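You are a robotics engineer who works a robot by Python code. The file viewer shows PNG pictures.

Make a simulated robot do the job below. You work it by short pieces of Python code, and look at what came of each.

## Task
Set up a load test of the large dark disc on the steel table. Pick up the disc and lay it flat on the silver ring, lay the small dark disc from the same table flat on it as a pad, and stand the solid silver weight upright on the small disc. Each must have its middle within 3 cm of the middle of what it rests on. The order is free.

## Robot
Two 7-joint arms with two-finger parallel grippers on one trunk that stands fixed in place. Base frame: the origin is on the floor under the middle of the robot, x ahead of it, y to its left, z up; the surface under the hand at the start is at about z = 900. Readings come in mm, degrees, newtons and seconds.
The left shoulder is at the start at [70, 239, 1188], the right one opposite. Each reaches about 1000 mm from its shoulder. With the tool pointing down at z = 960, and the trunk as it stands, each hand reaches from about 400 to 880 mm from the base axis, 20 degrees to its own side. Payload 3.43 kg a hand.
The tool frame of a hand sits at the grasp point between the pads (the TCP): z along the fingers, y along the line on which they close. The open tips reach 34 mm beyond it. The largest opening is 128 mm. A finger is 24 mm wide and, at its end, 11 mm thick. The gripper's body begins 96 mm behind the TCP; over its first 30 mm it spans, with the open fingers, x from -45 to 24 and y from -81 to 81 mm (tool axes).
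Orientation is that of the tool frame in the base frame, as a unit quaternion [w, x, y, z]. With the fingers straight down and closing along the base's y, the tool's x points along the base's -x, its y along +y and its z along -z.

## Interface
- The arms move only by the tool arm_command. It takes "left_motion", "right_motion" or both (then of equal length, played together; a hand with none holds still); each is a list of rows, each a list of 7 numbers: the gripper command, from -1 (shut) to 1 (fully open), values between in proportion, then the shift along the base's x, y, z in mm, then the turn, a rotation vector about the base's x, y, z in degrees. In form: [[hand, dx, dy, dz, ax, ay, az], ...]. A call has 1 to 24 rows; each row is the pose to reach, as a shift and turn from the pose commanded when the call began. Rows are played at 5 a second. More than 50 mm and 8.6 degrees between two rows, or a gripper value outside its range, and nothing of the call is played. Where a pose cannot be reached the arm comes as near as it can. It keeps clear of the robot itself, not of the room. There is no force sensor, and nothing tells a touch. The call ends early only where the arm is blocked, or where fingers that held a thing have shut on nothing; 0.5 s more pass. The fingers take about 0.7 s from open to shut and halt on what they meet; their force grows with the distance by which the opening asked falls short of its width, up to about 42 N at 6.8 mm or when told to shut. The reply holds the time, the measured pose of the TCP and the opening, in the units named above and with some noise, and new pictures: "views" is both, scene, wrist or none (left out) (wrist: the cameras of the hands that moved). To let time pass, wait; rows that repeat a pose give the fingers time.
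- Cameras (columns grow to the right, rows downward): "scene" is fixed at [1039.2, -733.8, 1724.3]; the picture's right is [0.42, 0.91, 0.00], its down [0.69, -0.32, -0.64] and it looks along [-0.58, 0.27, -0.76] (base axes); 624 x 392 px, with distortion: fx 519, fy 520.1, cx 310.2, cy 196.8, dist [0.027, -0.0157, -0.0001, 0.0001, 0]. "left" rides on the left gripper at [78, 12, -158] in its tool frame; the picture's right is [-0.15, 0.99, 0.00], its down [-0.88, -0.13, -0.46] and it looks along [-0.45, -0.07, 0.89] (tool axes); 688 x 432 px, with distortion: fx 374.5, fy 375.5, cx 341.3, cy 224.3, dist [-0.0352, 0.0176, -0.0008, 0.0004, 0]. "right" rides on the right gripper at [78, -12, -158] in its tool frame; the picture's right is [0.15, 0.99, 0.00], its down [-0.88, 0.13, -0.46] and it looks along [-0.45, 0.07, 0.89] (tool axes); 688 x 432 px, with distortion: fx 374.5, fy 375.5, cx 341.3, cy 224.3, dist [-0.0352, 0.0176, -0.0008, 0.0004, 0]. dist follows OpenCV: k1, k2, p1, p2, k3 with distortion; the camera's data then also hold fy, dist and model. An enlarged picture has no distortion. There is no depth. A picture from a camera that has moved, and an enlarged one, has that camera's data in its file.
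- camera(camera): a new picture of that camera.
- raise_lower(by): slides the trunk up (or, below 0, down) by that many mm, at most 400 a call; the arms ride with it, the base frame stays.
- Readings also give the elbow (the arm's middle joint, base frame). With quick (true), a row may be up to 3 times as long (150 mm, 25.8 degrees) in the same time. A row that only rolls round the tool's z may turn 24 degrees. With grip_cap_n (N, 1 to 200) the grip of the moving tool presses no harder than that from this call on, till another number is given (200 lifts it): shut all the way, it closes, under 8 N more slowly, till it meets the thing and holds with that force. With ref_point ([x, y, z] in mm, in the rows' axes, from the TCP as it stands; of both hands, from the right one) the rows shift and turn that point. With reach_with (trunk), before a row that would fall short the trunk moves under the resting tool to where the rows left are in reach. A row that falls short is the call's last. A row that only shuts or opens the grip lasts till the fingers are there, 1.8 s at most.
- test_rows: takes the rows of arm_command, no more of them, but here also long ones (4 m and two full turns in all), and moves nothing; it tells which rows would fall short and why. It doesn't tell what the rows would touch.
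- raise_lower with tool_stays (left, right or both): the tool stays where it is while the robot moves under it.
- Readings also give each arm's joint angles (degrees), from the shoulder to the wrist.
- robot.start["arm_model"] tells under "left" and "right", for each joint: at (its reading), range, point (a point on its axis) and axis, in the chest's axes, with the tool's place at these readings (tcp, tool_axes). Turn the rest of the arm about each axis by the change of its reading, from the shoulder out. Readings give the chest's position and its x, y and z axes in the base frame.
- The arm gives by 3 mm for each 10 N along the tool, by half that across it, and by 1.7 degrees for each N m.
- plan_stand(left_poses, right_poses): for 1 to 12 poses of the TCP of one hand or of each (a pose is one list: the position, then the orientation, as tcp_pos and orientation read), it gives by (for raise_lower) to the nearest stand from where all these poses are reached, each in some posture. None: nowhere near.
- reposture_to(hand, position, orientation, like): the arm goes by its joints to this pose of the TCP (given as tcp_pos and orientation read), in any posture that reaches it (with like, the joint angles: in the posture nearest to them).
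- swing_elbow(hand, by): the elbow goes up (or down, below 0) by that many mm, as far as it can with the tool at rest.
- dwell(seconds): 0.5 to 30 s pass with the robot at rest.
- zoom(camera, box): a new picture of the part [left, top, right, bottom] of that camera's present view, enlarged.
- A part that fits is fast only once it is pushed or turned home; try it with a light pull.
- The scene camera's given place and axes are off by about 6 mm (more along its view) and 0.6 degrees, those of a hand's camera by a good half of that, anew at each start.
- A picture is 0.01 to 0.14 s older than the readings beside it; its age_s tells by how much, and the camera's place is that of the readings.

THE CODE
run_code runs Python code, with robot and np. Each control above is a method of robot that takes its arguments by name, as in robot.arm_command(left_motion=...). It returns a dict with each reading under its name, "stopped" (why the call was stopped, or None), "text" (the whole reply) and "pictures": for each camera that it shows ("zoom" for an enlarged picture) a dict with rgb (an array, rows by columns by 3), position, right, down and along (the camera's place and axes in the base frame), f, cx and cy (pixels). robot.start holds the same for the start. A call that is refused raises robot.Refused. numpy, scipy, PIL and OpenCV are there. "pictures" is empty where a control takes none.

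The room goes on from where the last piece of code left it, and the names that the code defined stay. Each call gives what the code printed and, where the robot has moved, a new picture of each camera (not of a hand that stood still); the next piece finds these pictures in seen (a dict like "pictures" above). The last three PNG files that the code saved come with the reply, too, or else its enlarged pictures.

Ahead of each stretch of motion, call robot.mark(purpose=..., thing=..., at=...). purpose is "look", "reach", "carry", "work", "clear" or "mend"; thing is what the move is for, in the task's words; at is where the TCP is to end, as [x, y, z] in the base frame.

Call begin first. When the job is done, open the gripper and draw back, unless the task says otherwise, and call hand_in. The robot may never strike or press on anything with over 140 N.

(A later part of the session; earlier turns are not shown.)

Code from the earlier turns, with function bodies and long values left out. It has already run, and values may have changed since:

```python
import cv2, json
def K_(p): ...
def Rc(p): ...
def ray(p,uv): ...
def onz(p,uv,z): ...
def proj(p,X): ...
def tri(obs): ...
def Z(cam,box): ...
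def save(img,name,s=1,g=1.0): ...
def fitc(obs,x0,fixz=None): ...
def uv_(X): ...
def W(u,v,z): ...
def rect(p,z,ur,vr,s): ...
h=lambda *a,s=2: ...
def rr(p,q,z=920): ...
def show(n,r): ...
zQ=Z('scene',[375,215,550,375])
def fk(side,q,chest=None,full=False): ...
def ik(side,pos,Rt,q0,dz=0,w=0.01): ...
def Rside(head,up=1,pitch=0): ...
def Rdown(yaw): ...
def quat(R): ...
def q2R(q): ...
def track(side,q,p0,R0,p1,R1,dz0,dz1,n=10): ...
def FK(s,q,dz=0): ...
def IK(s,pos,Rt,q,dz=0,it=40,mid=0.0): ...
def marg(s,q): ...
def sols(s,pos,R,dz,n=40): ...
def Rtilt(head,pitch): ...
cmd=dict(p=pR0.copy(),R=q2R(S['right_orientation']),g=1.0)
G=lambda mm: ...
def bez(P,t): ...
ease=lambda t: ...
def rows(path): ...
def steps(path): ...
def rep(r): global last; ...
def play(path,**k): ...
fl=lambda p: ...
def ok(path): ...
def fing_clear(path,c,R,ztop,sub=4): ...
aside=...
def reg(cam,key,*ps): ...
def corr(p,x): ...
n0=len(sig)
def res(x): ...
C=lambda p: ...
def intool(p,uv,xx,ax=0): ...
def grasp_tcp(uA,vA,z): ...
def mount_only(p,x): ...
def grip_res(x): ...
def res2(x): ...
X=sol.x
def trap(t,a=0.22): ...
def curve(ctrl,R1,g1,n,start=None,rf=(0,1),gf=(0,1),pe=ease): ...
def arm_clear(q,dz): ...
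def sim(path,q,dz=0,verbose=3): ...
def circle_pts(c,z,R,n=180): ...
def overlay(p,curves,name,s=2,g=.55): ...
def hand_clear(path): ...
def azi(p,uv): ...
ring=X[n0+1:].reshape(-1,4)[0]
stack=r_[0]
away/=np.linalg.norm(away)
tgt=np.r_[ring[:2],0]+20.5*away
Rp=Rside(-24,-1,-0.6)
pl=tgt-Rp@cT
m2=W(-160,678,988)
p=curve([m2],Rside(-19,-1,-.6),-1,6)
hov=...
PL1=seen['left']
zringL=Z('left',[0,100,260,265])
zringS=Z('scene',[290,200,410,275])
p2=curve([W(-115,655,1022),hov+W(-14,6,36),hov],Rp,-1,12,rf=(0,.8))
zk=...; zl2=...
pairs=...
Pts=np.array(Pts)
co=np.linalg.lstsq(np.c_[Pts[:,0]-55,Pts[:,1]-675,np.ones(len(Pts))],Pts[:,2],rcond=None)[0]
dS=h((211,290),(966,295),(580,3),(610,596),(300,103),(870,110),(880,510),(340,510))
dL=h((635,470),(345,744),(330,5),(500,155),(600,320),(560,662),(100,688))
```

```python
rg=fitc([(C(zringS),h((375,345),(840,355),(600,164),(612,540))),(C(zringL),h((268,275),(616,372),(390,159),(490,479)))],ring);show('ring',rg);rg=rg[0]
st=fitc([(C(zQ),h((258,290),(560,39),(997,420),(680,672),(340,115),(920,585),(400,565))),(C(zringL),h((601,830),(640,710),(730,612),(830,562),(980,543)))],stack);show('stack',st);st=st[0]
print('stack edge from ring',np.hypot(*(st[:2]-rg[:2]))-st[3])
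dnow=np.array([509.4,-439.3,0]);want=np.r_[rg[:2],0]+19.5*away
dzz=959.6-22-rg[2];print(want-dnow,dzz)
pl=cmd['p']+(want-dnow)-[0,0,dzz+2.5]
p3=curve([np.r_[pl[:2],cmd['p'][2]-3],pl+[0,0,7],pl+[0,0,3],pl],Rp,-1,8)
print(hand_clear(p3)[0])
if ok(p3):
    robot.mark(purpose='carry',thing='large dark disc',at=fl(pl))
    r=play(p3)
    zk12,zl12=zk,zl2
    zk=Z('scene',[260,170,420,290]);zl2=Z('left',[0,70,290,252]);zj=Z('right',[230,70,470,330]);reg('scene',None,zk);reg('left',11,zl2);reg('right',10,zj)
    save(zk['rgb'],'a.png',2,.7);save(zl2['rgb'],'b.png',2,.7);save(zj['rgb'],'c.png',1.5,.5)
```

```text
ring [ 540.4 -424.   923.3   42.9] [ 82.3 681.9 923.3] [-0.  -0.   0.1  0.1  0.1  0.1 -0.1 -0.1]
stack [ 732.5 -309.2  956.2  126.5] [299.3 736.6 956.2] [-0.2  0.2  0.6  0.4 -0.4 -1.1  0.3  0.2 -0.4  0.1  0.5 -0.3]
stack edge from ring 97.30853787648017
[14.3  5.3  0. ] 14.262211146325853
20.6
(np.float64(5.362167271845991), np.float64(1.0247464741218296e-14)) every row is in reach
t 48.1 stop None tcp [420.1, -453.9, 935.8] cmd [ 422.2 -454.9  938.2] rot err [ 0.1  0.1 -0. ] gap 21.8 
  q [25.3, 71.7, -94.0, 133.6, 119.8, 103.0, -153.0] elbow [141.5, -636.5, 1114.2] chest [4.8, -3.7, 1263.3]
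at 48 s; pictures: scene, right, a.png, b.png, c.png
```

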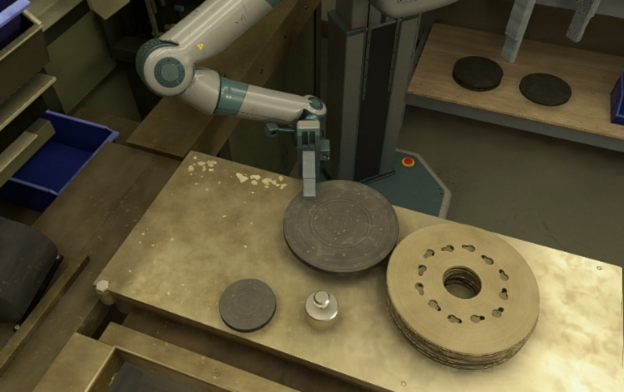

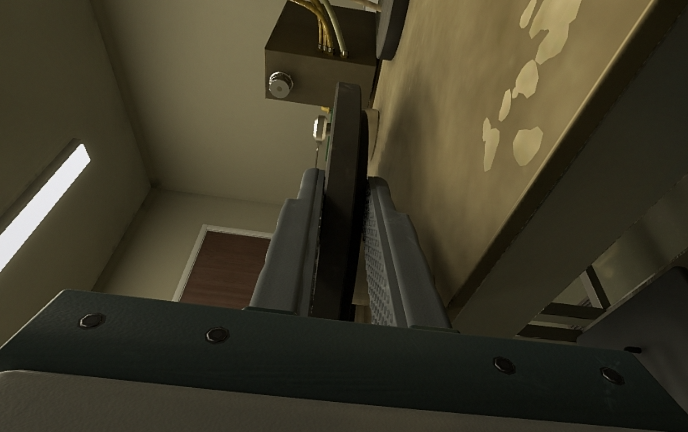

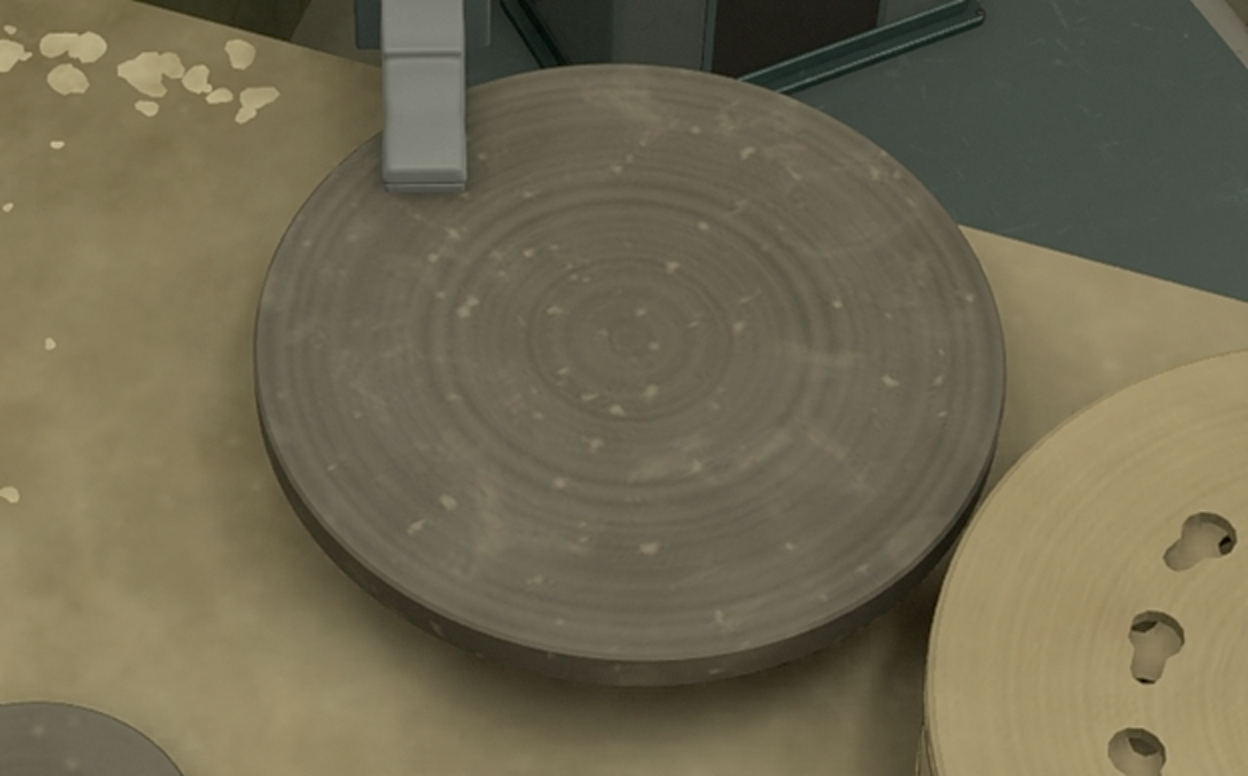

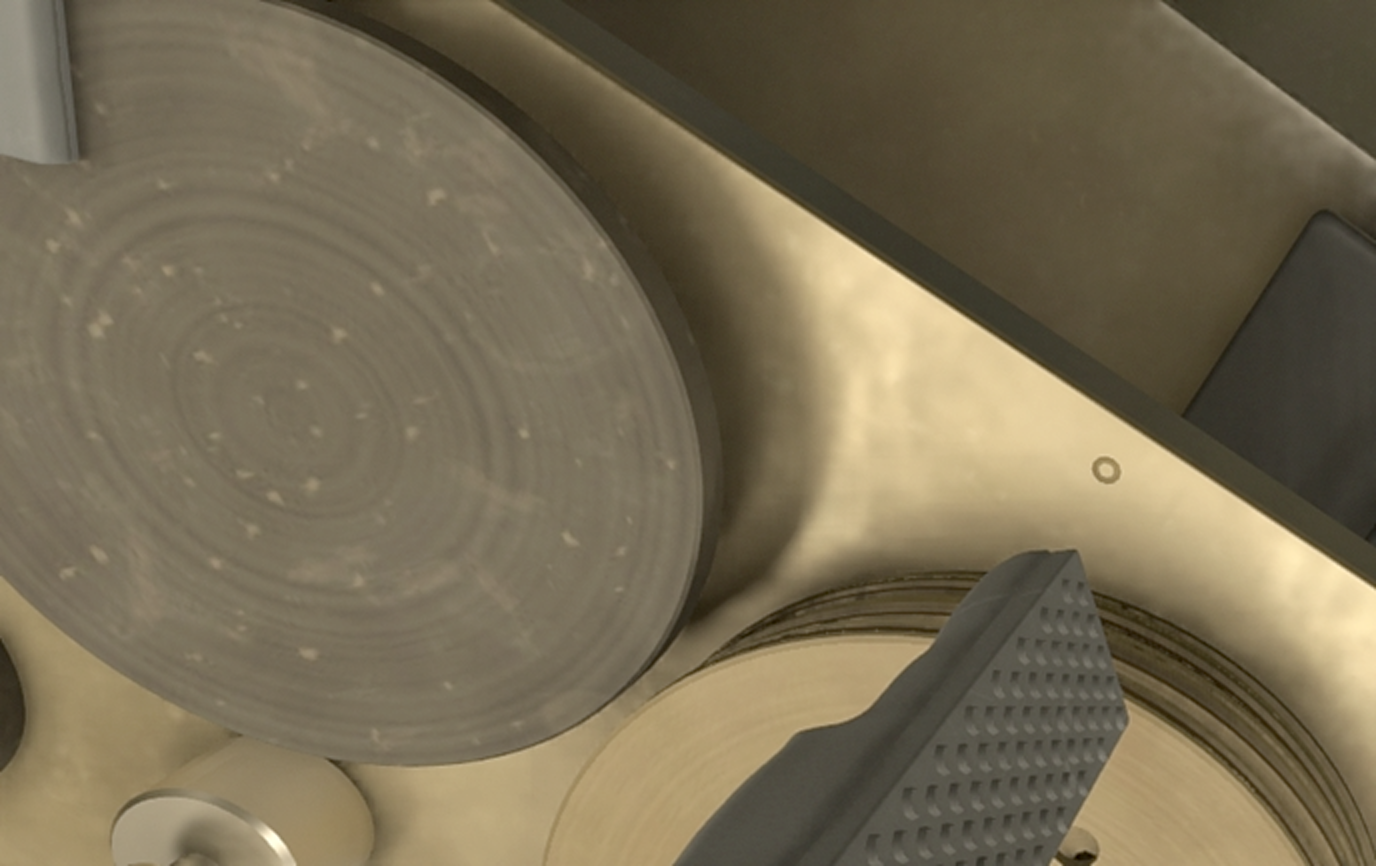

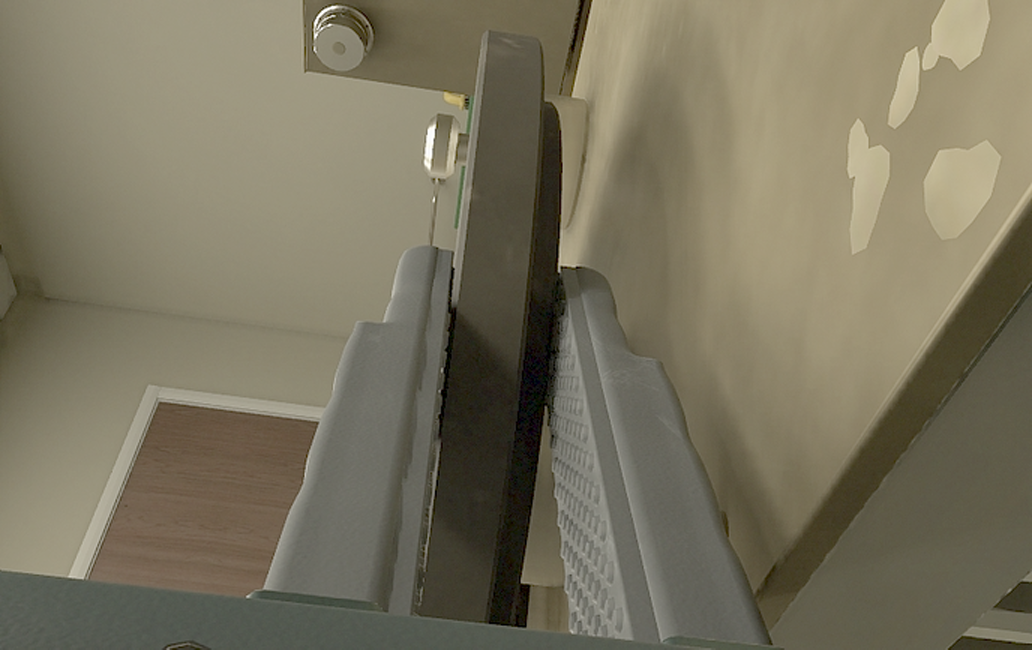

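```python
zk13,zl13,zj13=zk,zl2,zj
def match(pa,pb,q,guess=(0,0),w=14,s=22):
    A=cv2.cvtColor(pa['rgb'],cv2.COLOR_RGB2GRAY).astype(np.float32);B=cv2.cvtColor(pb['rgb'],cv2.COLOR_RGB2GRAY).astype(np.float32)
    T=cv2.getRectSubPix(A,(2*w+1,2*w+1),(float(q[0]),float(q[1])));c=np.array(q)+guess
    Sx=cv2.getRectSubPix(B,(2*(w+s)+1,)*2,(float(c[0]),float(c[1])));M=cv2.matchTemplate(Sx,T,cv2.TM_CCOEFF_NORMED)
    y,x=np.unravel_index(M[1:-1,1:-1].argmax(),(2*s-1,2*s-1));x+=1;y+=1
    dx=(M[y,x-1]-M[y,x+1])/(2*(M[y,x-1]-2*M[y,x]+M[y,x+1]));dy=(M[y-1,x]-M[y+1,x])/(2*(M[y-1,x]-2*M[y,x]+M[y+1,x]))
    return c+[x+dx-s,y+dy-s],M[y,x]
pairs13=[((654,346),(316,432)),((672,267),(339,334)),((703,226),(376,288)),((747,152),(435,197)),((837,304),(524,433)),((890,382),(570,538)),((650,548),(309,654)),((448,502),(98,554)),((968,298),(670,464)),((790,546),(448,686)),((554,310),(202,356)),((467,307),(101,324))]
def discpose(a_,b_):
    P=[]
    for a,b in pairs13:
        qa,sa=match(zk13,a_,h(*a));qb,sb=match(zl13,b_,h(*b))
        Y,e=tri([(C(zk13),qa),(C(zl13),qb)])
        if e[0]<1.5 and min(sa,sb)>.6:P.append(uv_(Y))
    P=np.array(P);co=np.linalg.lstsq(np.c_[P[:,0]-63,P[:,1]-677,np.ones(len(P))],P[:,2],rcond=None)[0]
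    print(len(P),'first speck',P[0],'slope deg',np.round(np.degrees(co[:2]),2).tolist(),'top z',round(co[2],1));return co
discpose(zk,zl2)
```

```text
12 first speck [ 72.4 677.9 945.3] slope deg [0.31, 0.31] top z 945.1
at 48 s; pictures: none, as the robot has not moved
```

```python
out1=pl-36*Rp[:,2]+40*Rp[:,0]
robot.mark(purpose='clear',thing='large dark disc',at=fl(out1))
r=play([dict(cmd,g=G(30))])
zk=Z('scene',[260,170,420,290]);zl2=Z('left',[0,70,290,252]);zj=Z('right',[230,70,470,330]);discpose(zk,zl2)
save(zj['rgb'],'c.png',1.5,.45)
```

```text
t 49.9 stop None tcp [420.4, -454.0, 935.3] cmd [ 422.2 -454.9  938.2] rot err [ 0.3  0.2 -0. ] gap 29.8 
  q [25.3, 71.7, -93.8, 133.4, 120.0, 102.7, -152.7] elbow [141.5, -636.5, 1114.2] chest [3.7, -1.7, 1263.7]
12 first speck [ 72.6 678.1 945. ] slope deg [0.5, -0.28] top z 944.8
at 50 s; pictures: scene, right, c.png
```

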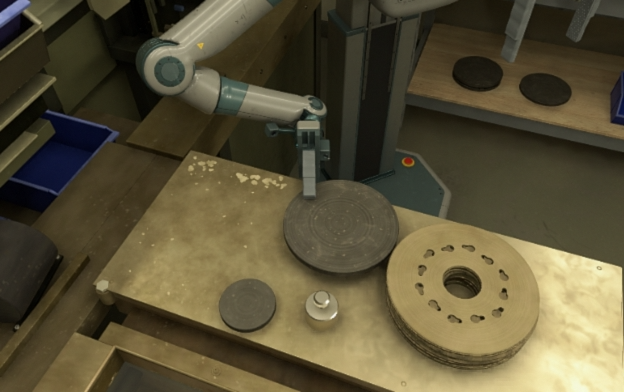

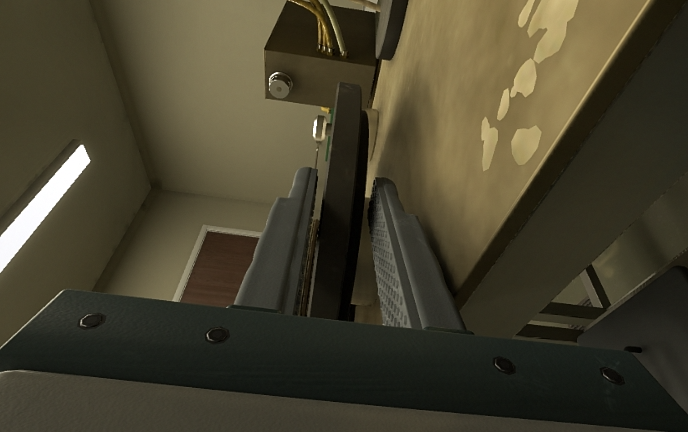

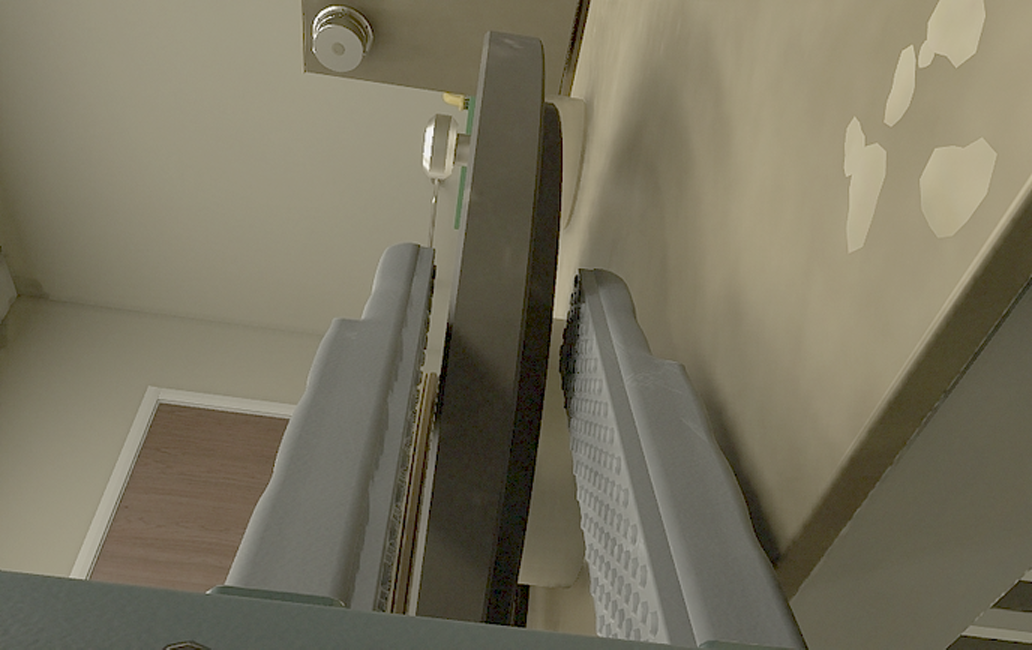

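```python
DZ=80;qn=np.array(last['right_joint angles'])
small=X[n0+1:].reshape(-1,4)[2];bigc=W(65.2,678.1,0)
HP=np.array([(x,y,z) for x in(-12,12) for y in (-75,-60,60,75) for z in (34,0,-50)]+[(x,y,z) for x in (-24,24) for y in (-64,0,64) for z in (-96,-145)]+[(96,-12,-150),(-45,0,-96)])
def room_clear(p,R,pts=HP):
    q=uv_(pts@R.T+p);o=[np.max([-328-q[:,0],561-q[:,1],q[:,2]-900],0).min()]
    for cu,cv,rad,top in ((65,678,110,947),(88,851,29,970),(299,737,128,958)):o.append(np.maximum(np.hypot(q[:,0]-cu,q[:,1]-cv)-rad,q[:,2]-top).min())
    return np.round(o)
out2=out1+W(-30,25,75)
pw=curve([pl-30*Rp[:,2]+25*Rp[:,0],out1+20*Rp[:,0]-10*Rp[:,2],out1+35*Rp[:,0]-[0,0,2],out1+35*Rp[:,0]+[0,0,10],out2],Rp,G(122),14,gf=(.72,1))
for w in pw:
    A_=uv_(w['p']+Rp@[-12,0,34]);print(uv_(w['p']),round(np.hypot(A_[0]-65,A_[1]-678)),round((w['g']+1)*64))
qo,_=sim(pw,qn,DZ,4);ok(pw)
hs=np.r_[small[:2],1030]
for yaw,seed in ((135,[74,70,-80,75,85,-95,-115]),(100,[74,70,-80,75,85,-95,-80]),(-45,[74,70,-80,75,-95,95,-115])):
    qg,e=IK('right',hs,Rdown(yaw),seed,DZ);print(yaw,qg,e)
    for t in np.linspace(0,1,11):
        q=qo+(qg-qo)*t;p,Rm,P,A=FK('right',q,DZ)
        print(round(t,1),'tcp',uv_(p),'z',uv_(Rm[:,2])*10,'wrist',uv_(P[5]),'elbow',uv_(P[3]),room_clear(p,Rm))
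```

```text
[-25.7 618.9 938.2] 74 30
[-32.7 615.4 938.2] 82 30
[-43.4 611.3 938.1] 94 30
[-56.5 607.7 938. ] 107 30
[-70.2 605.7 938.1] 120 30
[-82.7 605.8 938.9] 132 30
[-92.5 607.6 941.1] 141 30
[-99.2 610.4 946. ] 146 30
[-102.9  613.6  954.3] 149 30
[-104.4  616.8  966.4] 150 30
[-104.5  619.9  981.3] 149 52
[-104.1  622.8  996.4] 148 75
[-103.6  625.1 1008.2] 147 99
[-103.4  625.9 1012.9] 147 122
1 [  25.2   71.9  -93.9  132.3  120.2  102.1 -151.7] 0.1 clear 136 0 wrist [-110.3  398.5  935.7] elbow [-352.3  547.8 1118.9]
5 [  21.3   75.9  -96.5  133.1  115.8  103.9 -147.1] 0.3 clear 124 0 wrist [-154.8  385.4  935.8] elbow [-375.4  539.8 1140.5]
9 [  20.2   81.4  -97.5  134.2  114.8  102.8 -142.6] 0.1 clear 105 0 wrist [-187.4  393.1  951.8] elbow [-395.3  535.8 1177.3]
13 [  22.8   88.3  -95.4  140.9  117.6   99.5 -144.1] 0.3 clear 92 0 wrist [-188.2  404.5 1005.7] elbow [-411.4  531.6 1225.8]
14 [  23.    88.9  -95.2  141.5  118.    99.2 -144.2] 0.0 clear 92 0 wrist [-188.   405.6 1010.3] elbow [-412.7  530.9 1229.9]
(np.float64(15.444821568418869), np.float64(1.5946009026527313e-14)) every row is in reach
135 [  80.6   68.4  -75.8   70.5   84.9  -93.9 -133.5] 0.19106210937760246
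0.0 tcp [-103.4  625.9 1012.9] z [3.6 9.3 0.1] wrist [-188.   405.6 1010.3] elbow [-412.7  530.9 1229.9] [ 37.  37. 230. 260.]
0.1 tcp [-25.8 643.8 992.9] z [6.  8.  0.1] wrist [-166.7  454.5  991.4] elbow [-402.9  538.3 1218.5] [ 17. -29. 172. 175.]
0.2 tcp [ 39.8 657.  974.3] z [ 7.7  6.3 -0.4] wrist [-142.8  507.7  983. ] elbow [-391.   546.9 1209.4] [ -3. -50. 134. 102.]
0.3 tcp [ 89.  672.1 954.6] z [ 8.8  4.6 -1.3] wrist [-118.   563.2  986. ] elbow [-377.5  556.5 1202.9] [-25. -68. 116.  48.]
0.4 tcp [119.7 694.8 934.8] z [ 9.1  3.2 -2.8] wrist [ -94.   619.2 1000.4] elbow [-362.5  566.7 1199.3] [-47. -73.  97.  20.]
0.5 tcp [131.2 727.5 919. ] z [ 8.6  2.3 -4.5] wrist [ -72.4  674.  1025.7] elbow [-346.4  577.3 1198.8] [-63. -64.  65.  -8.]
0.6 tcp [123.8 768.2 912.2] z [ 7.6  1.8 -6.3] wrist [ -54.6  725.7 1060.8] elbow [-329.6  588.  1201.5] [-66. -22.  18. -18.]
0.7 tcp [ 99.1 811.2 918.8] z [ 6.   1.6 -7.9] wrist [ -41.8  773.1 1104.3] elbow [-312.3  598.3 1207.6] [-53.  23. -12.   3.]
0.8 tcp [ 60.2 848.7 941. ] z [ 4.   1.4 -9. ] wrist [ -34.9  814.9 1154.4] elbow [-295.   608.  1217.1] [-20.  45.  -1.  54.]
0.9 tcp [ 11.8 873.  978.6] z [ 2.   1.  -9.8] wrist [ -34.3  850.3 1209. ] elbow [-278.1  616.7 1229.9] [ 30.  66. -15. 112.]
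1.0 tcp [ -40.1  879.  1030. ] z [  0.   0. -10.] wrist [ -40.3  878.9 1266. ] elbow [-261.7  624.  1245.8] [ 96.  81.  26. 166.]
100 [ 80.6  68.4 -75.8  70.5  84.9 -93.9 -98.5] 0.19100946411739736
0.0 tcp [-103.4  625.9 1012.9] z [3.6 9.3 0.1] wrist [-188.   405.6 1010.3] elbow [-412.7  530.9 1229.9] [ 37.  37. 230. 260.]
0.1 tcp [-25.8 643.8 992.9] z [6.  8.  0.1] wrist [-166.7  454.5  991.4] elbow [-402.9  538.3 1218.5] [ 17. -29. 172. 174.]
0.2 tcp [ 39.8 657.  974.3] z [ 7.7  6.3 -0.4] wrist [-142.8  507.7  983.1] elbow [-391.   546.9 1209.4] [ -2. -49. 134. 105.]
0.3 tcp [ 89.  672.1 954.6] z [ 8.8  4.6 -1.3] wrist [-118.   563.2  986. ] elbow [-377.5  556.5 1202.9] [-24. -68. 123.  51.]
0.4 tcp [119.7 694.8 934.8] z [ 9.1  3.2 -2.8] wrist [ -94.   619.2 1000.4] elbow [-362.5  566.7 1199.3] [-47. -72. 115.  25.]
0.5 tcp [131.2 727.5 919. ] z [ 8.6  2.3 -4.5] wrist [ -72.4  674.  1025.7] elbow [-346.4  577.3 1198.8] [-64. -73.  86.  -1.]
0.6 tcp [123.8 768.2 912.2] z [ 7.6  1.8 -6.3] wrist [ -54.6  725.7 1060.8] elbow [-329.6  588.  1201.5] [-68. -45.  44. -14.]
0.7 tcp [ 99.1 811.2 918.8] z [ 6.   1.6 -7.9] wrist [ -41.8  773.1 1104.3] elbow [-312.3  598.3 1207.7] [-55.   1.   8.  16.]
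0.8 tcp [ 60.2 848.7 941. ] z [ 4.   1.4 -9. ] wrist [ -34.9  814.9 1154.4] elbow [-295.   608.  1217.1] [-22.  42.  -1.  73.]
0.9 tcp [ 11.8 873.  978.6] z [ 2.   1.  -9.8] wrist [ -34.3  850.3 1209. ] elbow [-278.1  616.7 1229.9] [ 29.  77.  12. 136.]
1.0 tcp [ -40.1  879.  1030. ] z [  0.   0. -10.] wrist [ -40.3  878.9 1266. ] elbow [-261.8  624.  1245.8] [ 96. 105.  57. 188.]
-45 [  80.6   68.4  -75.8   70.5  -95.1   93.9 -133.5] 0.19031373049018382
0.0 tcp [-103.4  625.9 1012.9] z [3.6 9.3 0.1] wrist [-188.   405.6 1010.3] elbow [-412.7  530.9 1229.9] [ 37.  37. 230. 260.]
0.1 tcp [ -51.   632.1 1095.1] z [4.9 7.5 4.4] wrist [-166.7  454.5  991.3] elbow [-402.9  538.3 1218.5] [ 74.  57. 167. 184.]
0.2 tcp [ -19.   601.1 1160.9] z [5.2 4.  7.5] wrist [-142.8  507.7  983. ] elbow [-391.   546.9 1209.4] [107.  60. 171. 165.]
0.3 tcp [  -3.5  550.8 1192. ] z [ 4.9 -0.5  8.7] wrist [-118.   563.3  986. ] elbow [-377.5  556.5 1202.9] [137.  90. 214. 178.]
0.4 tcp [   2.8  504.1 1182.2] z [ 4.1 -4.9  7.7] wrist [ -94.   619.3 1000.4] elbow [-362.5  566.7 1199.3] [153. 108. 217. 181.]
0.5 tcp [   6.2  482.3 1138.7] z [ 3.3 -8.1  4.8] wrist [ -72.3  674.1 1025.7] elbow [-346.4  577.3 1198.7] [131.  84. 201. 171.]
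0.6 tcp [  10.   499.5 1078.2] z [ 2.7 -9.6  0.7] wrist [ -54.5  725.8 1060.8] elbow [-329.5  588.  1201.5] [119.  72. 171. 147.]
0.7 tcp [  12.8  558.9 1021.7] z [ 2.3 -9.1 -3.5] wrist [ -41.7  773.2 1104.3] elbow [-312.3  598.3 1207.6] [ 69.  47. 123. 126.]
0.8 tcp [  9.5 653.1 988.4] z [ 1.9 -6.9 -7. ] wrist [ -34.8  814.9 1154.4] elbow [-295.   608.  1217.1] [ 33.  -1.  93. 101.]
0.9 tcp [ -6.5 766.4 990.2] z [ 1.2 -3.6 -9.3] wrist [ -34.2  850.3 1209. ] elbow [-278.   616.7 1229.8] [43. 17. 53. 99.]
1.0 tcp [ -40.1  879.  1030. ] z [  0.   0. -10.] wrist [ -40.1  878.9 1266. ] elbow [-261.6  624.  1245.8] [ 96.  81.  26. 166.]
at 50 s; pictures: scene
```

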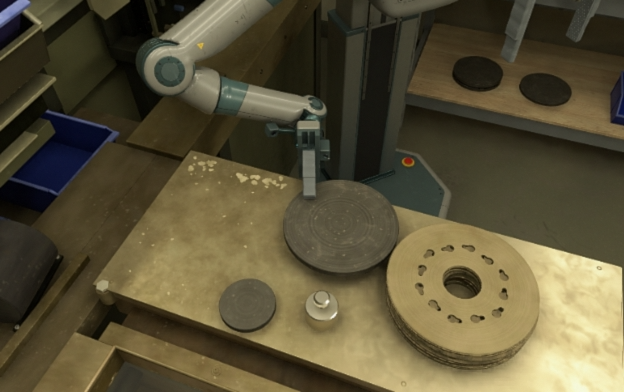

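```python
o1=pl-40*Rp[:,2]+58*Rp[:,0]
o2=W(-115,650,1010)
base=[dict(p=o1,R=Rp,g=G(30)),dict(p=o1+W(-10,8,45),R=Rp,g=G(30)),dict(p=o2,R=Rp,g=G(30))]
print(uv_(o1))
for yaw in (66,100,135,170):
    print('direct',yaw);ok(base+[dict(p=hs,R=Rdown(yaw),g=1)])
qo,_=sim(base,qn,DZ,0)
for hd,pt_,yaw in ((25,25,115),(40,25,135),(55,20,150)):
    m1=dict(p=W(-20,760,1030),R=Rside(hd,-1,pt_),g=1)
    print('via',hd,pt_,yaw);ok(base+[m1,dict(p=hs,R=Rdown(yaw),g=1)])
    pp=curve([m1['p']],m1['R'],1,10,start=base[-1],pe=trap)+curve([hs],Rdown(yaw),1,10,start=m1,pe=trap)
    sim(pp,qo,DZ,2)
```

```text
[-91.7 603.6 937.8]
direct 66
(np.float64(241.90104920457563), np.float64(90.6)) every row is in reach
direct 100
(np.float64(241.90104920457563), np.float64(95.4546498456577)) every row is in reach
direct 135
(np.float64(241.90104920457563), np.float64(109.14307946446475)) every row is in reach
direct 170
(np.float64(241.90104920457563), np.float64(128.67706178164772)) every row is in reach
via 25 25 115
(np.float64(146.71400751121203), np.float64(64.99999999999999)) every row is in reach
1 [  24.3   92.2  -94.   138.   119.8   92.9 -139.4] 0.2 clear 92 0 wrist [-202.2  434.9 1011. ] elbow [-420.1  525.9 1253.2]
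3 [  26.5   98.6  -90.3  135.2  119.9   73.3 -135.5] 0.0 clear 97 0 wrist [-218.6  479.  1037.4] elbow [-432.8  511.9 1297.1]
5 [  28.8  103.6  -83.5  129.4  116.6   49.3 -128.2] 0.0 clear 102 0 wrist [-230.3  541.6 1069.8] elbow [-440.8  497.7 1331. ]
7 [  32.2  104.5  -76.3  120.8  101.    25.8 -110.2] 0.3 clear 104 0 wrist [-231.4  613.  1101.6] elbow [-442.7  493.9 1337.3]
9 [ 23.7 102.8 -61.1 111.4  52.5  16.7 -60.3] 0.0 clear 102 1 wrist [-222.9  677.8 1126.5] elbow [-428.4  510.1 1336.4]
11 [ 14.8 103.6 -52.1 109.5  43.   16.6 -49.2] 0.0 clear 101 1 wrist [-218.4  691.5 1136.7] elbow [-418.4  517.8 1347.1]
13 [-13.5 114.3 -29.2 105.4  29.4  16.1 -25.7] 0.0 clear 122 0 wrist [-192.7  728.  1184.3] elbow [-354.2  546.  1419.4]
15 [-32.6 132.6 -25.1  97.2  29.9  24.5 -12.7] 0.1 clear 221 1 wrist [-149.3  776.1 1229. ] elbow [-225.3  572.8 1488.5]
17 [-45.8 147.  -28.9  85.5  26.2  37.1   1.7] 0.2 clear 324 3 wrist [ -95.8  828.1 1257.1] elbow [-102.1  585.4 1492.6]
19 [-51.8 147.  -21.4  72.5   0.2  47.9  26.2] 0.0 clear 345 1 wrist [ -46.9  873.  1265.9] elbow [ -82.5  600.5 1463.1]
20 [-52.9 147.  -20.4  70.4  -2.3  50.   28.3] 0.2 clear 348 1 wrist [ -40.2  879.1 1266.1] elbow [ -79.3  603.  1457.5]
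via 40 25 135
(np.float64(146.71400751121203), np.float64(68.42181522076605)) every row is in reach
1 [  24.2   92.4  -94.1  137.8  119.4   92.4 -139.2] 0.3 clear 92 0 wrist [-203.9  435.5 1010.9] elbow [-420.6  525.4 1254.5]
3 [  26.1   99.9  -90.4  133.5  115.8   70.  -132.6] 0.0 clear 98 0 wrist [-230.7  487.2 1036.9] elbow [-435.   508.5 1305.7]
5 [  28.2  104.8  -83.   125.1  103.2   44.1 -117.5] 0.2 clear 104 0 wrist [-249.9  563.5 1069.8] elbow [-442.   494.2 1339.4]
7 [ 26.1 104.4 -70.6 113.2  64.1  27.3 -77.3] 0.0 clear 103 0 wrist [-250.9  651.8 1101.9] elbow [-435.5  501.  1342. ]
9 [  6.7 102.  -45.2 100.6  22.9  33.2 -35.8] 0.1 clear 94 2 wrist [-236.3  730.5 1126.6] elbow [-408.7  529.5 1337.1]
11 [  1.3 102.  -38.3  98.4  15.5  34.4 -28.4] 0.3 clear 94 2 wrist [-230.2  745.4 1136.7] elbow [-402.   535.3 1338.6]
13 [-16.3 109.2 -21.6  95.    1.3  33.3 -11. ] 0.1 clear 109 1 wrist [-203.1  775.6 1184.3] elbow [-362.2  554.3 1384.6]
15 [-31.5 122.9 -15.4  89.   -1.6  36.   -2.1] 0.1 clear 169 0 wrist [-156.7  811.5 1229. ] elbow [-274.9  579.1 1444.5]
17 [-42.5 135.9 -16.   80.7  -3.1  41.9   4.7] 0.0 clear 261 0 wrist [ -99.6  846.7 1257. ] elbow [-174.7  594.8 1469.9]
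19 [-51.2 144.8 -18.3  71.8  -5.   49.    9.7] 0.0 clear 332 0 wrist [ -47.4  875.3 1265.9] elbow [ -96.6  603.  1460.3]
20 [-52.4 145.9 -18.6  70.5  -5.3  50.1  10.3] 0.3 clear 341 0 wrist [ -39.9  879.1 1266. ] elbow [ -86.9  603.9 1457.1]
via 55 20 150
(np.float64(146.71400751121203), np.float64(81.21433664390192)) every row is in reach
1 [  24.1   92.5  -94.2  137.6  118.9   92.1 -138.8] 0.0 clear 92 0 wrist [-205.5  436.4 1010.1] elbow [-420.9  525.1 1255.4]
3 [  25.6  100.4  -90.8  131.1  110.1   68.3 -128.3] 0.1 clear 99 0 wrist [-243.1  496.3 1031.7] elbow [-435.9  507.1 1309.4]
5 [  27.1  104.3  -82.7  119.4   86.2   44.7 -103.3] 0.0 clear 103 0 wrist [-268.7  588.2 1059.6] elbow [-440.2  497.1 1336.6]
7 [ 20.9 101.5 -65.7 103.6  41.   39.6 -58.5] 0.0 clear 93 2 wrist [-267.4  694.2 1087.3] elbow [-426.1  514.7 1326.2]
9 [ 13.2  92.7 -43.1  87.3   1.6  53.1 -23.4] 0.2 clear 81 2 wrist [-243.5  786.1 1108.2] elbow [-406.3  539.1 1272.3]
11 [ 14.8  90.4 -39.7  84.6  -7.8  55.9 -15.9] 0.0 clear 81 2 wrist [-236.   801.8 1118.5] elbow [-402.4  542.5 1258. ]
13 [ 21.5  87.3 -33.3  83.  -37.2  60.    7. ] 0.2 clear 86 1 wrist [-210.1  824.1 1172.3] elbow [-393.8  549.  1242.9]
15 [ 36.5  79.3 -31.8  80.1 -68.5  76.6  25.4] 0.1 clear 103 0 wrist [-162.9  846.3 1223.3] elbow [-358.7  570.9 1207.5]
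17 [ 51.6  71.2 -37.1  76.  -90.8  93.4  30.7] 0.0 clear 136 0 wrist [-103.   864.5 1255.6] elbow [-303.6  599.7 1191.7]
19 [  61.2   65.   -43.7   71.2 -106.3  103.3   29.7] 0.0 clear 174 0 wrist [ -47.8  877.5 1265.9] elbow [-254.2  619.9 1192. ]
20 [  62.3   64.1  -44.7   70.4 -108.2  104.4   29.3] 0.3 clear 180 0 wrist [ -40.1  879.1 1266.3] elbow [-247.5  622.3 1192.7]
at 50 s; pictures: scene
```

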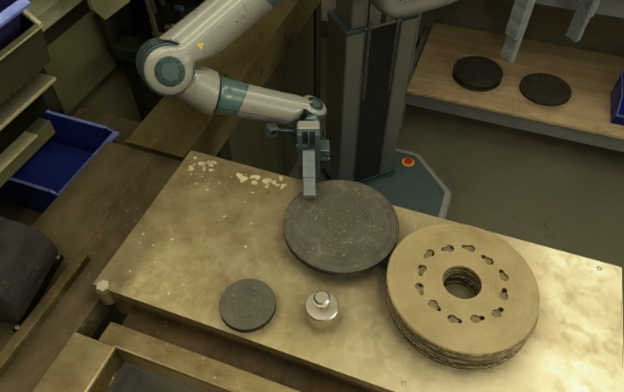

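```python
gS=np.r_[small[:2],936.5];pS=W(73,680,0)+[0,0,984];wA=np.r_[aside[:2],944];pW=W(75,680,1004)
def rest(R): return [dict(p=np.array(p),R=R,g=1) for p in (gS,gS+[0,0,75],pS+[0,0,25],pS,pS+[0,0,40],wA+[0,0,80],wA,wA+[0,0,80],pW+[0,0,20],pW,pW+[0,0,120])]
pw=curve([pl-30*Rp[:,2]+25*Rp[:,0],out1+20*Rp[:,0]-10*Rp[:,2],out1+35*Rp[:,0]-[0,0,2],out1+38*Rp[:,0]+[0,0,10],out2],Rp,G(30),11)
hs=np.r_[small[:2],1000]
for yaw in (66,100,135):
    pd=curve([W(-110,700,1075),W(-70,850,1070),hs],Rdown(yaw),G(124),20,start=pw[-1],gf=(.1,.5))
    print('yaw',yaw,np.min([room_clear(w['p'],w['R']) for w in pd],0))
    ok(pw[3::7]+pd[1::2]+rest(Rdown(yaw)))
    qo,_=sim(pw,qn,DZ,0);sim(pd,qo,DZ,2)
```

```text
yaw 66 [ 39.  37.  95. 195.]
(np.float64(229.05638228394685), np.float64(11.615384615384636)) right hand would fall short: row 4, 5, 6, 7, 8 (row 4: joint 4 at its end (1 is at the shoulder); short by 20.0 mm and 7.0 degrees; another posture of the arm reaches the last pose; with reach_with the robot looks for a place from which the rows are in reach)
1 [  23.3   89.5  -94.9  141.8  118.9   98.4 -144.1] 0.1 clear 92 0 wrist [-188.2  407.2 1014.4] elbow [-414.   530.2 1234.1]
3 [  22.9   94.   -90.2  144.   126.2   91.7 -143.3] 1.6 clear 94 0 wrist [-189.3  421.8 1043.4] elbow [-422.8  523.6 1266. ]
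5 [  -5.6  104.7  -58.   144.   139.1   81.1 -134.6] 12.4 clear 100 0 wrist [-194.3  462.3 1089.9] elbow [-399.9  534.9 1348.5]
7 [ -15.8  120.6  -43.1  143.7  158.    67.5 -125. ] 0.0 clear 143 0 wrist [-174.4  506.4 1157.5] elbow [-333.9  542.3 1453.6]
9 [ -24.3  137.2  -37.9  134.9  162.2   46.9 -107.4] 0.0 clear 242 2 wrist [-156.8  575.  1204. ] elbow [-232.   539.6 1531.9]
11 [-27.7 143.2 -34.  122.3 163.4  23.  -99.5] 0.0 clear 268 14 wrist [-133.2  651.3 1235.9] elbow [-185.3  537.1 1550. ]
13 [-32.8 144.  -28.6 107.9 163.8   0.3 -95.9] 0.0 clear 290 3 wrist [-106.1  727.1 1252.2] elbow [-160.2  552.4 1536.8]
15 [-40.1 142.9 -22.   92.9 163.9 -20.7 -94.3] 0.0 clear 301 2 wrist [ -78.4  795.6 1254.6] elbow [-140.6  577.2 1505.2]
17 [-48.2 141.7 -15.4  79.  164.  -38.5 -93.9] 0.0 clear 308 0 wrist [ -54.5  849.7 1246.8] elbow [-123.1  601.  1465.5]
19 [-53.5 141.1 -11.5  71.2 164.  -47.5 -94. ] 0.0 clear 312 0 wrist [ -41.8  875.9 1237.5] elbow [-112.8  613.6 1438.9]
20 [-54.2 141.  -11.   70.2 164.  -48.6 -94. ] 0.0 clear 313 0 wrist [ -40.2  879.1 1236. ] elbow [-111.5  615.1 1435.2]
yaw 100 [ 39.  37.  57. 188.]
(np.float64(229.05638228394685), np.float64(12.23777562123818)) right hand would fall short: row 4, 5, 6 (row 4: joint 4 at its end (1 is at the shoulder); short by 15.0 mm and 6.0 degrees; another posture of the arm reaches the last pose; with reach_with the robot looks for a place from which the rows are in reach)
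1 [  23.3   89.6  -95.   141.8  118.7   98.2 -144.2] 0.1 clear 92 0 wrist [-188.9  407.5 1014.3] elbow [-414.3  530.  1234.8]
3 [  25.2   94.9  -92.8  143.8  125.    89.8 -144.2] 0.0 clear 96 0 wrist [-194.7  423.3 1044.7] elbow [-425.7  520.6 1271.8]
5 [  15.9  104.6  -76.2  144.   137.1   73.3 -142.4] 4.6 clear 103 0 wrist [-204.2  463.1 1095.5] elbow [-428.2  508.2 1345. ]
7 [  16.1  112.6  -64.   141.3  157.2   52.7 -148.7] 0.0 clear 120 0 wrist [-197.3  515.8 1155.9] elbow [-424.6  489.3 1405. ]
9 [  -7.7  125.7  -43.1  132.3  162.3   35.7 -136.3] 0.0 clear 172 1 wrist [-183.3  586.3 1202.5] elbow [-336.1  513.  1495.2]
11 [ -18.7  133.5  -34.3  119.8  163.5   15.5 -129. ] 0.1 clear 213 2 wrist [-159.6  663.1 1234.9] elbow [-266.1  529.7 1526.9]
13 [ -28.3  137.   -27.1  105.8  163.8   -4.6 -126.2] 0.0 clear 243 2 wrist [-128.7  737.5 1251.6] elbow [-214.5  553.  1521.8]
15 [ -38.3  138.8  -20.2   91.4  164.   -23.4 -126. ] 0.0 clear 272 1 wrist [ -93.6  803.  1254.4] elbow [-170.2  579.8 1496.7]
17 [ -47.9  140.2  -14.4   78.4  164.   -39.5 -127. ] 0.0 clear 297 0 wrist [ -60.7  852.8 1246.7] elbow [-133.2  602.4 1462.3]
19 [ -53.5  140.9  -11.3   71.1  164.   -47.6 -127.9] 0.0 clear 311 0 wrist [ -42.5  876.3 1237.5] elbow [-113.9  613.8 1438.5]
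20 [ -54.2  141.   -11.    70.2  164.   -48.6 -128. ] 0.0 clear 313 0 wrist [ -40.2  879.1 1236. ] elbow [-111.5  615.1 1435.2]
yaw 135 [ 39.  37.  27. 166.]
(np.float64(229.05638228394685), np.float64(13.992702495444226)) every row is in reach
1 [  23.2   89.7  -95.   141.7  118.5   98.  -144.2] 0.1 clear 92 0 wrist [-189.7  407.8 1014. ] elbow [-414.5  529.9 1235.3]
3 [  24.8   95.6  -93.2  142.9  122.9   88.3 -144.5] 0.0 clear 96 0 wrist [-201.2  426.  1042.5] elbow [-427.3  518.9 1276.3]
5 [  27.1  105.6  -86.6  142.9  132.8   67.5 -146.8] 0.0 clear 105 0 wrist [-216.4  466.5 1094.8] elbow [-443.5  491.1 1344.4]
7 [  25.8  113.1  -73.4  138.2  147.7   43.3 -153.9] 0.0 clear 124 0 wrist [-220.7  527.  1150.6] elbow [-444.   469.4 1398.1]
9 [  12.3  117.7  -53.9  128.8  164.    23.2 -163.5] 0.1 clear 138 0 wrist [-210.3  600.4 1197.8] elbow [-409.7  482.9 1444.5]
11 [  -9.   125.1  -36.6  116.3  164.     6.  -157.7] 0.1 clear 163 2 wrist [-186.2  678.4 1231.4] elbow [-331.6  518.9 1491.8]
13 [ -24.   130.1  -25.7  102.6  163.8  -11.4 -156.4] 0.0 clear 200 2 wrist [-150.9  751.8 1249.6] elbow [-262.7  552.4 1499. ]
15 [ -36.9  134.3  -17.6   89.   162.9  -27.8 -157.4] 0.0 clear 243 1 wrist [-108.3  813.5 1253.6] elbow [-199.9  582.6 1483.3]
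17 [ -47.6  137.9  -12.2   77.3  162.1  -41.4 -159.7] 0.0 clear 282 0 wrist [ -66.4  857.4 1246.6] elbow [-147.3  604.6 1456.4]
19 [ -53.3  139.9   -9.9   71.   161.8  -48.1 -161.4] 0.0 clear 305 0 wrist [ -43.2  876.9 1237.5] elbow [-120.3  614.6 1436.7]
20 [ -54.   140.2   -9.6   70.2  161.8  -48.9 -161.6] 0.0 clear 308 0 wrist [ -40.2  879.1 1236. ] elbow [-116.9  615.7 1433.9]
at 50 s; pictures: scene
```

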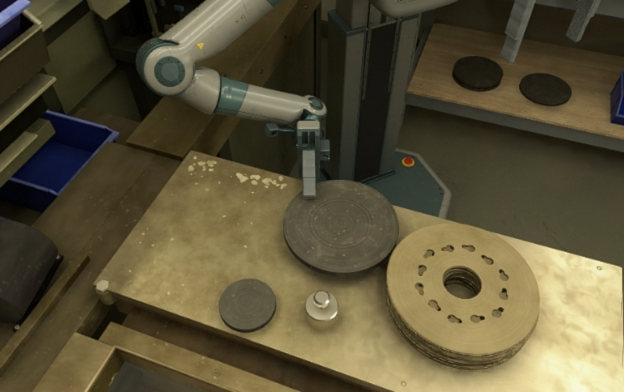

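```python
out2=W(-112,650,1005)
pw=curve([pl-30*Rp[:,2]+25*Rp[:,0],out1+20*Rp[:,0]-10*Rp[:,2],out1+38*Rp[:,0]-[0,0,3],out1+40*Rp[:,0]+[0,0,14],W(-112,615,990),out2],Rp,G(30),13)
print([(round(np.hypot(*(uv_(w['p']+Rp@[-12,0,34])[:2]-[65,678]))),round(w['p'][2]-pl[2],1)) for w in pw],hand_clear(pw)[0])
for yaw in (90,105):
    pd=curve([W(-115,760,1045),W(-70,870,1060),hs],Rdown(yaw),G(124),20,start=pw[-1],rf=(.22,1),gf=(.2,.6))
    print('yaw',yaw,np.min([room_clear(w['p'],w['R']) for w in pd],0),steps(pw+pd))
    ok(pw[4::8]+pd[1::2]+rest(Rdown(yaw)))
    qo,_=sim(pw,qn,DZ,0);sim(pd,qo,DZ,2)
```

```text
[(75, np.float64(-0.0)), (86, np.float64(-0.1)), (101, np.float64(-0.2)), (118, np.float64(-0.1)), (132, np.float64(1.0)), (144, np.float64(4.7)), (151, np.float64(12.2)), (154, np.float64(23.6)), (155, np.float64(37.3)), (155, np.float64(50.2)), (154, np.float64(59.8)), (154, np.float64(65.2)), (154, np.float64(66.8))] 5.4
yaw 90 [ 30.  43.  70. 197.] (np.float64(21.87664410429528), np.float64(7.647290990813396))
(np.float64(229.05638228394685), np.float64(15.29458198162676)) every row is in reach
1 [  24.1   90.6  -94.1  137.5  120.    95.2 -140. ] 0.0 clear 91 0 wrist [-196.6  432.1 1003.3] elbow [-416.1  528.9 1241.8]
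3 [  25.5   92.1  -92.6  136.4  122.1   92.1 -138.8] 0.3 clear 92 0 wrist [-196.7  449.7 1009.7] elbow [-419.   526.9 1252.6]
5 [  27.9   94.1  -89.9  134.1  125.9   86.2 -137.4] 0.0 clear 94 0 wrist [-195.   481.  1020.8] elbow [-422.8  523.5 1267.1]
7 [  31.6   98.7  -84.4  132.5  136.1   71.4 -139.3] 0.0 clear 98 0 wrist [-194.   524.  1058.9] elbow [-432.8  511.8 1298.2]
9 [  33.8  103.2  -73.   128.9  159.3   48.9 -152.9] 0.2 clear 102 0 wrist [-187.4  582.1 1121.9] elbow [-440.6  498.1 1329.9]
11 [ -17.7  121.9  -32.8  120.7  164.    34.4 -131.5] 0.1 clear 153 0 wrist [-168.6  649.2 1176.9] elbow [-319.5  546.8 1461.7]
13 [ -28.9  133.   -27.1  109.2  164.    12.3 -120.5] 0.0 clear 222 1 wrist [-139.9  717.9 1215.9] elbow [-233.9  562.  1501. ]
15 [ -37.2  137.6  -21.6   95.9  164.   -11.1 -117.1] 0.0 clear 262 1 wrist [-104.8  783.1 1237.4] elbow [-181.3  578.6 1495.7]
17 [ -46.6  139.9  -15.5   81.3  164.   -33.7 -117. ] 0.0 clear 293 0 wrist [ -67.1  842.2 1242.7] elbow [-139.1  599.7 1467.2]
19 [ -53.3  140.9  -11.5   71.5  164.   -46.9 -117.9] 0.0 clear 311 0 wrist [ -43.3  875.1 1237.3] elbow [-114.6  613.4 1439.3]
20 [ -54.2  141.   -11.    70.2  164.   -48.6 -118. ] 0.1 clear 313 0 wrist [ -40.2  879.1 1236. ] elbow [-111.5  615.1 1435.2]
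yaw 105 [ 30.  43.  51. 184.] (np.float64(21.87664410429528), np.float64(7.966333674701938))
(np.float64(229.05638228394685), np.float64(15.932667349403864)) every row is in reach
1 [  24.1   90.6  -94.1  137.5  120.    95.2 -140. ] 0.0 clear 91 0 wrist [-196.6  432.1 1003.3] elbow [-416.1  528.9 1241.8]
3 [  25.5   92.1  -92.6  136.4  122.1   92.1 -138.8] 0.3 clear 92 0 wrist [-196.7  449.7 1009.7] elbow [-419.   526.9 1252.6]
5 [  27.9   94.1  -89.9  134.1  125.8   86.2 -137.4] 0.0 clear 94 0 wrist [-195.2  481.  1020.7] elbow [-422.9  523.5 1267.3]
7 [  31.3   99.   -84.6  132.1  134.9   70.6 -139.4] 0.0 clear 98 0 wrist [-197.4  525.4 1058.3] elbow [-433.4  510.9 1300.2]
9 [  32.9  104.   -73.2  128.   155.5   46.1 -152.5] 0.2 clear 103 0 wrist [-195.9  585.7 1120.6] elbow [-441.4  495.9 1335.2]
11 [ -10.9  117.6  -35.6  119.4  163.6   29.7 -142.2] 0.0 clear 133 0 wrist [-179.9  654.5 1175.5] elbow [-351.6  536.5 1442. ]
13 [ -25.8  129.   -26.7  107.9  163.4    8.8 -132.5] 0.1 clear 195 1 wrist [-151.4  723.6 1215. ] elbow [-263.3  559.1 1488.5]
15 [ -36.   134.9  -20.4   94.8  163.8  -13.2 -130.4] 0.0 clear 244 1 wrist [-113.8  788.  1237. ] elbow [-200.3  579.2 1488.7]
17 [ -46.4  138.8  -14.7   80.7  164.   -34.6 -131.3] 0.0 clear 285 0 wrist [ -71.3  844.7 1242.6] elbow [-146.3  600.7 1464.5]
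19 [ -53.3  140.8  -11.4   71.4  164.   -47.1 -132.8] 0.0 clear 310 0 wrist [ -43.8  875.4 1237.3] elbow [-115.4  613.6 1439. ]
20 [ -54.2  141.1  -11.    70.2  164.   -48.6 -133. ] 0.2 clear 313 0 wrist [ -40.2  879.1 1236. ] elbow [-111.4  615.1 1435.2]
at 50 s; pictures: scene
```

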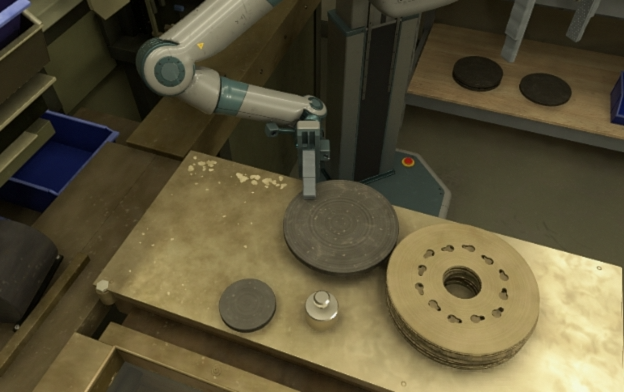

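```python
if ok(pw):
    robot.mark(purpose='clear',thing='large dark disc',at=fl(out2))
    r=play(pw)
    if not r['stopped'] and ok(pd):
        robot.mark(purpose='reach',thing='small dark disc',at=fl(gS))
        r=play(pd)
        zk=Z('scene',[260,170,420,290]);zl2=Z('left',[0,70,290,252]);discpose(zk,zl2);save(zl2['rgb'],'a.png')
```

```text
(np.float64(16.878166801700473), np.float64(1.5946009026527313e-14)) every row is in reach
t 52.8 stop None tcp [378.6, -537.6, 1002.8] cmd [ 380.4 -538.8 1005. ] rot err [ 0.3  0.2 -0. ] gap 29.8 
  q [22.0, 90.7, -92.8, 138.9, 119.3, 96.4, -140.6] elbow [81.8, -668.4, 1239.2] chest [3.4, -1.9, 1263.7]
(np.float64(21.87664410429528), np.float64(7.966333674701938)) every row is in reach
t 57.7 stop None tcp [590.7, -650.6, 997.4] cmd [ 593.3 -650.  1000. ] rot err [ 0.1  0.1 -0.2] gap 124.2 
  q [-51.3, 132.6, 1.2, 72.4, 143.2, -52.4, -120.0] elbow [317.0, -555.7, 1420.2] chest [4.4, -2.9, 1263.3]
12 first speck [ 72.6 677.9 944.8] slope deg [0.49, -0.31] top z 944.6
at 58 s; pictures: scene, right, a.png
```

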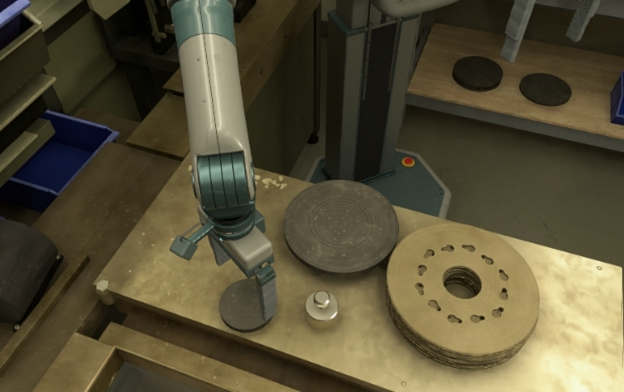

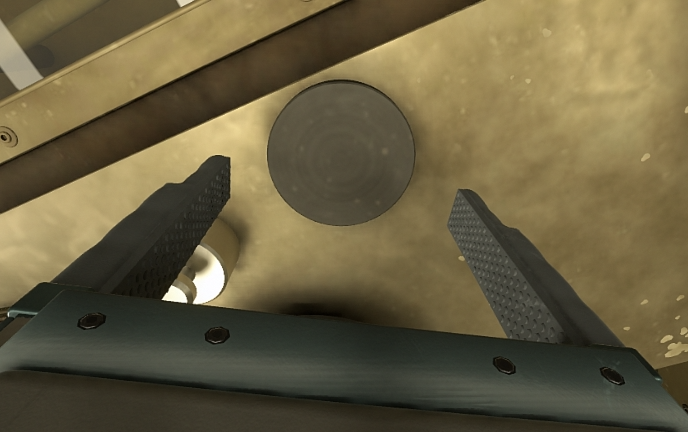

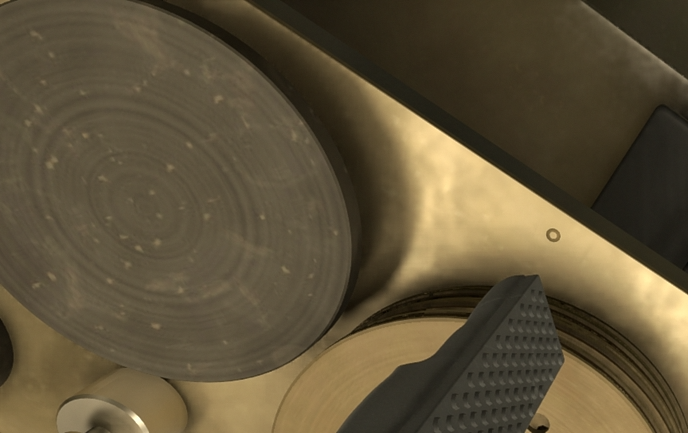

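```python
zs=Z('right',[210,70,470,235]);reg('right',None,zs)
def edgefit(p,c,z,R,span=3.0,n=90,sign=1):
    g=cv2.GaussianBlur(cv2.cvtColor(p['rgb'],cv2.COLOR_RGB2GRAY).astype(np.float32),(0,0),1);out=[]
    for a in np.linspace(0,2*np.pi,n,endpoint=False):
        rs=np.linspace(R-span,R+span,61);q=proj(p,np.c_[c[0]+rs*np.cos(a),c[1]+rs*np.sin(a),np.full(61,z)]).astype(np.float32)
        v=cv2.remap(g,q[None,:,0],q[None,:,1],cv2.INTER_LINEAR)[0];out.append(q[np.argmax(sign*np.gradient(v))])
    return np.array(out)
p=C(zs);reg('right',None,seen['right'])
for z in (910,912.5,915):show('small',fitc([(C(seen['right']),[(267,153),(415,153),(341,82),(341,225.5)])],small,fixz=z))
overlay(p,[circle_pts(small,912.5,49.4,60)],'a.png',2,.7)
zt=Z('scene',[200,250,300,340]);reg('scene',None,zt);pt=np.array(last['right_tcp_pos']);Rt=q2R(last['right_orientation'])
overlay(C(zt),[circle_pts(small,912.5,49.4,60),np.array([(x,y,34) for x in(-12,12) for y in (-62,-73)])@Rt.T+pt],'b.png',2,.7)
```

```text
small [ 592.8 -651.1  910.    49.6] [-41.2 879.5 910. ] [ 0.1  0.1 -0.1 -0.1]
small [ 593.1 -651.8  912.5   49.1] [-41.5 880.2 912.5] [ 0.1  0.1 -0.1 -0.1]
small [ 593.4 -652.5  915.    48.6] [-41.8 881.  915. ] [ 0.1  0.1 -0.1 -0.1]
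at 58 s; pictures: a.png, b.png
```

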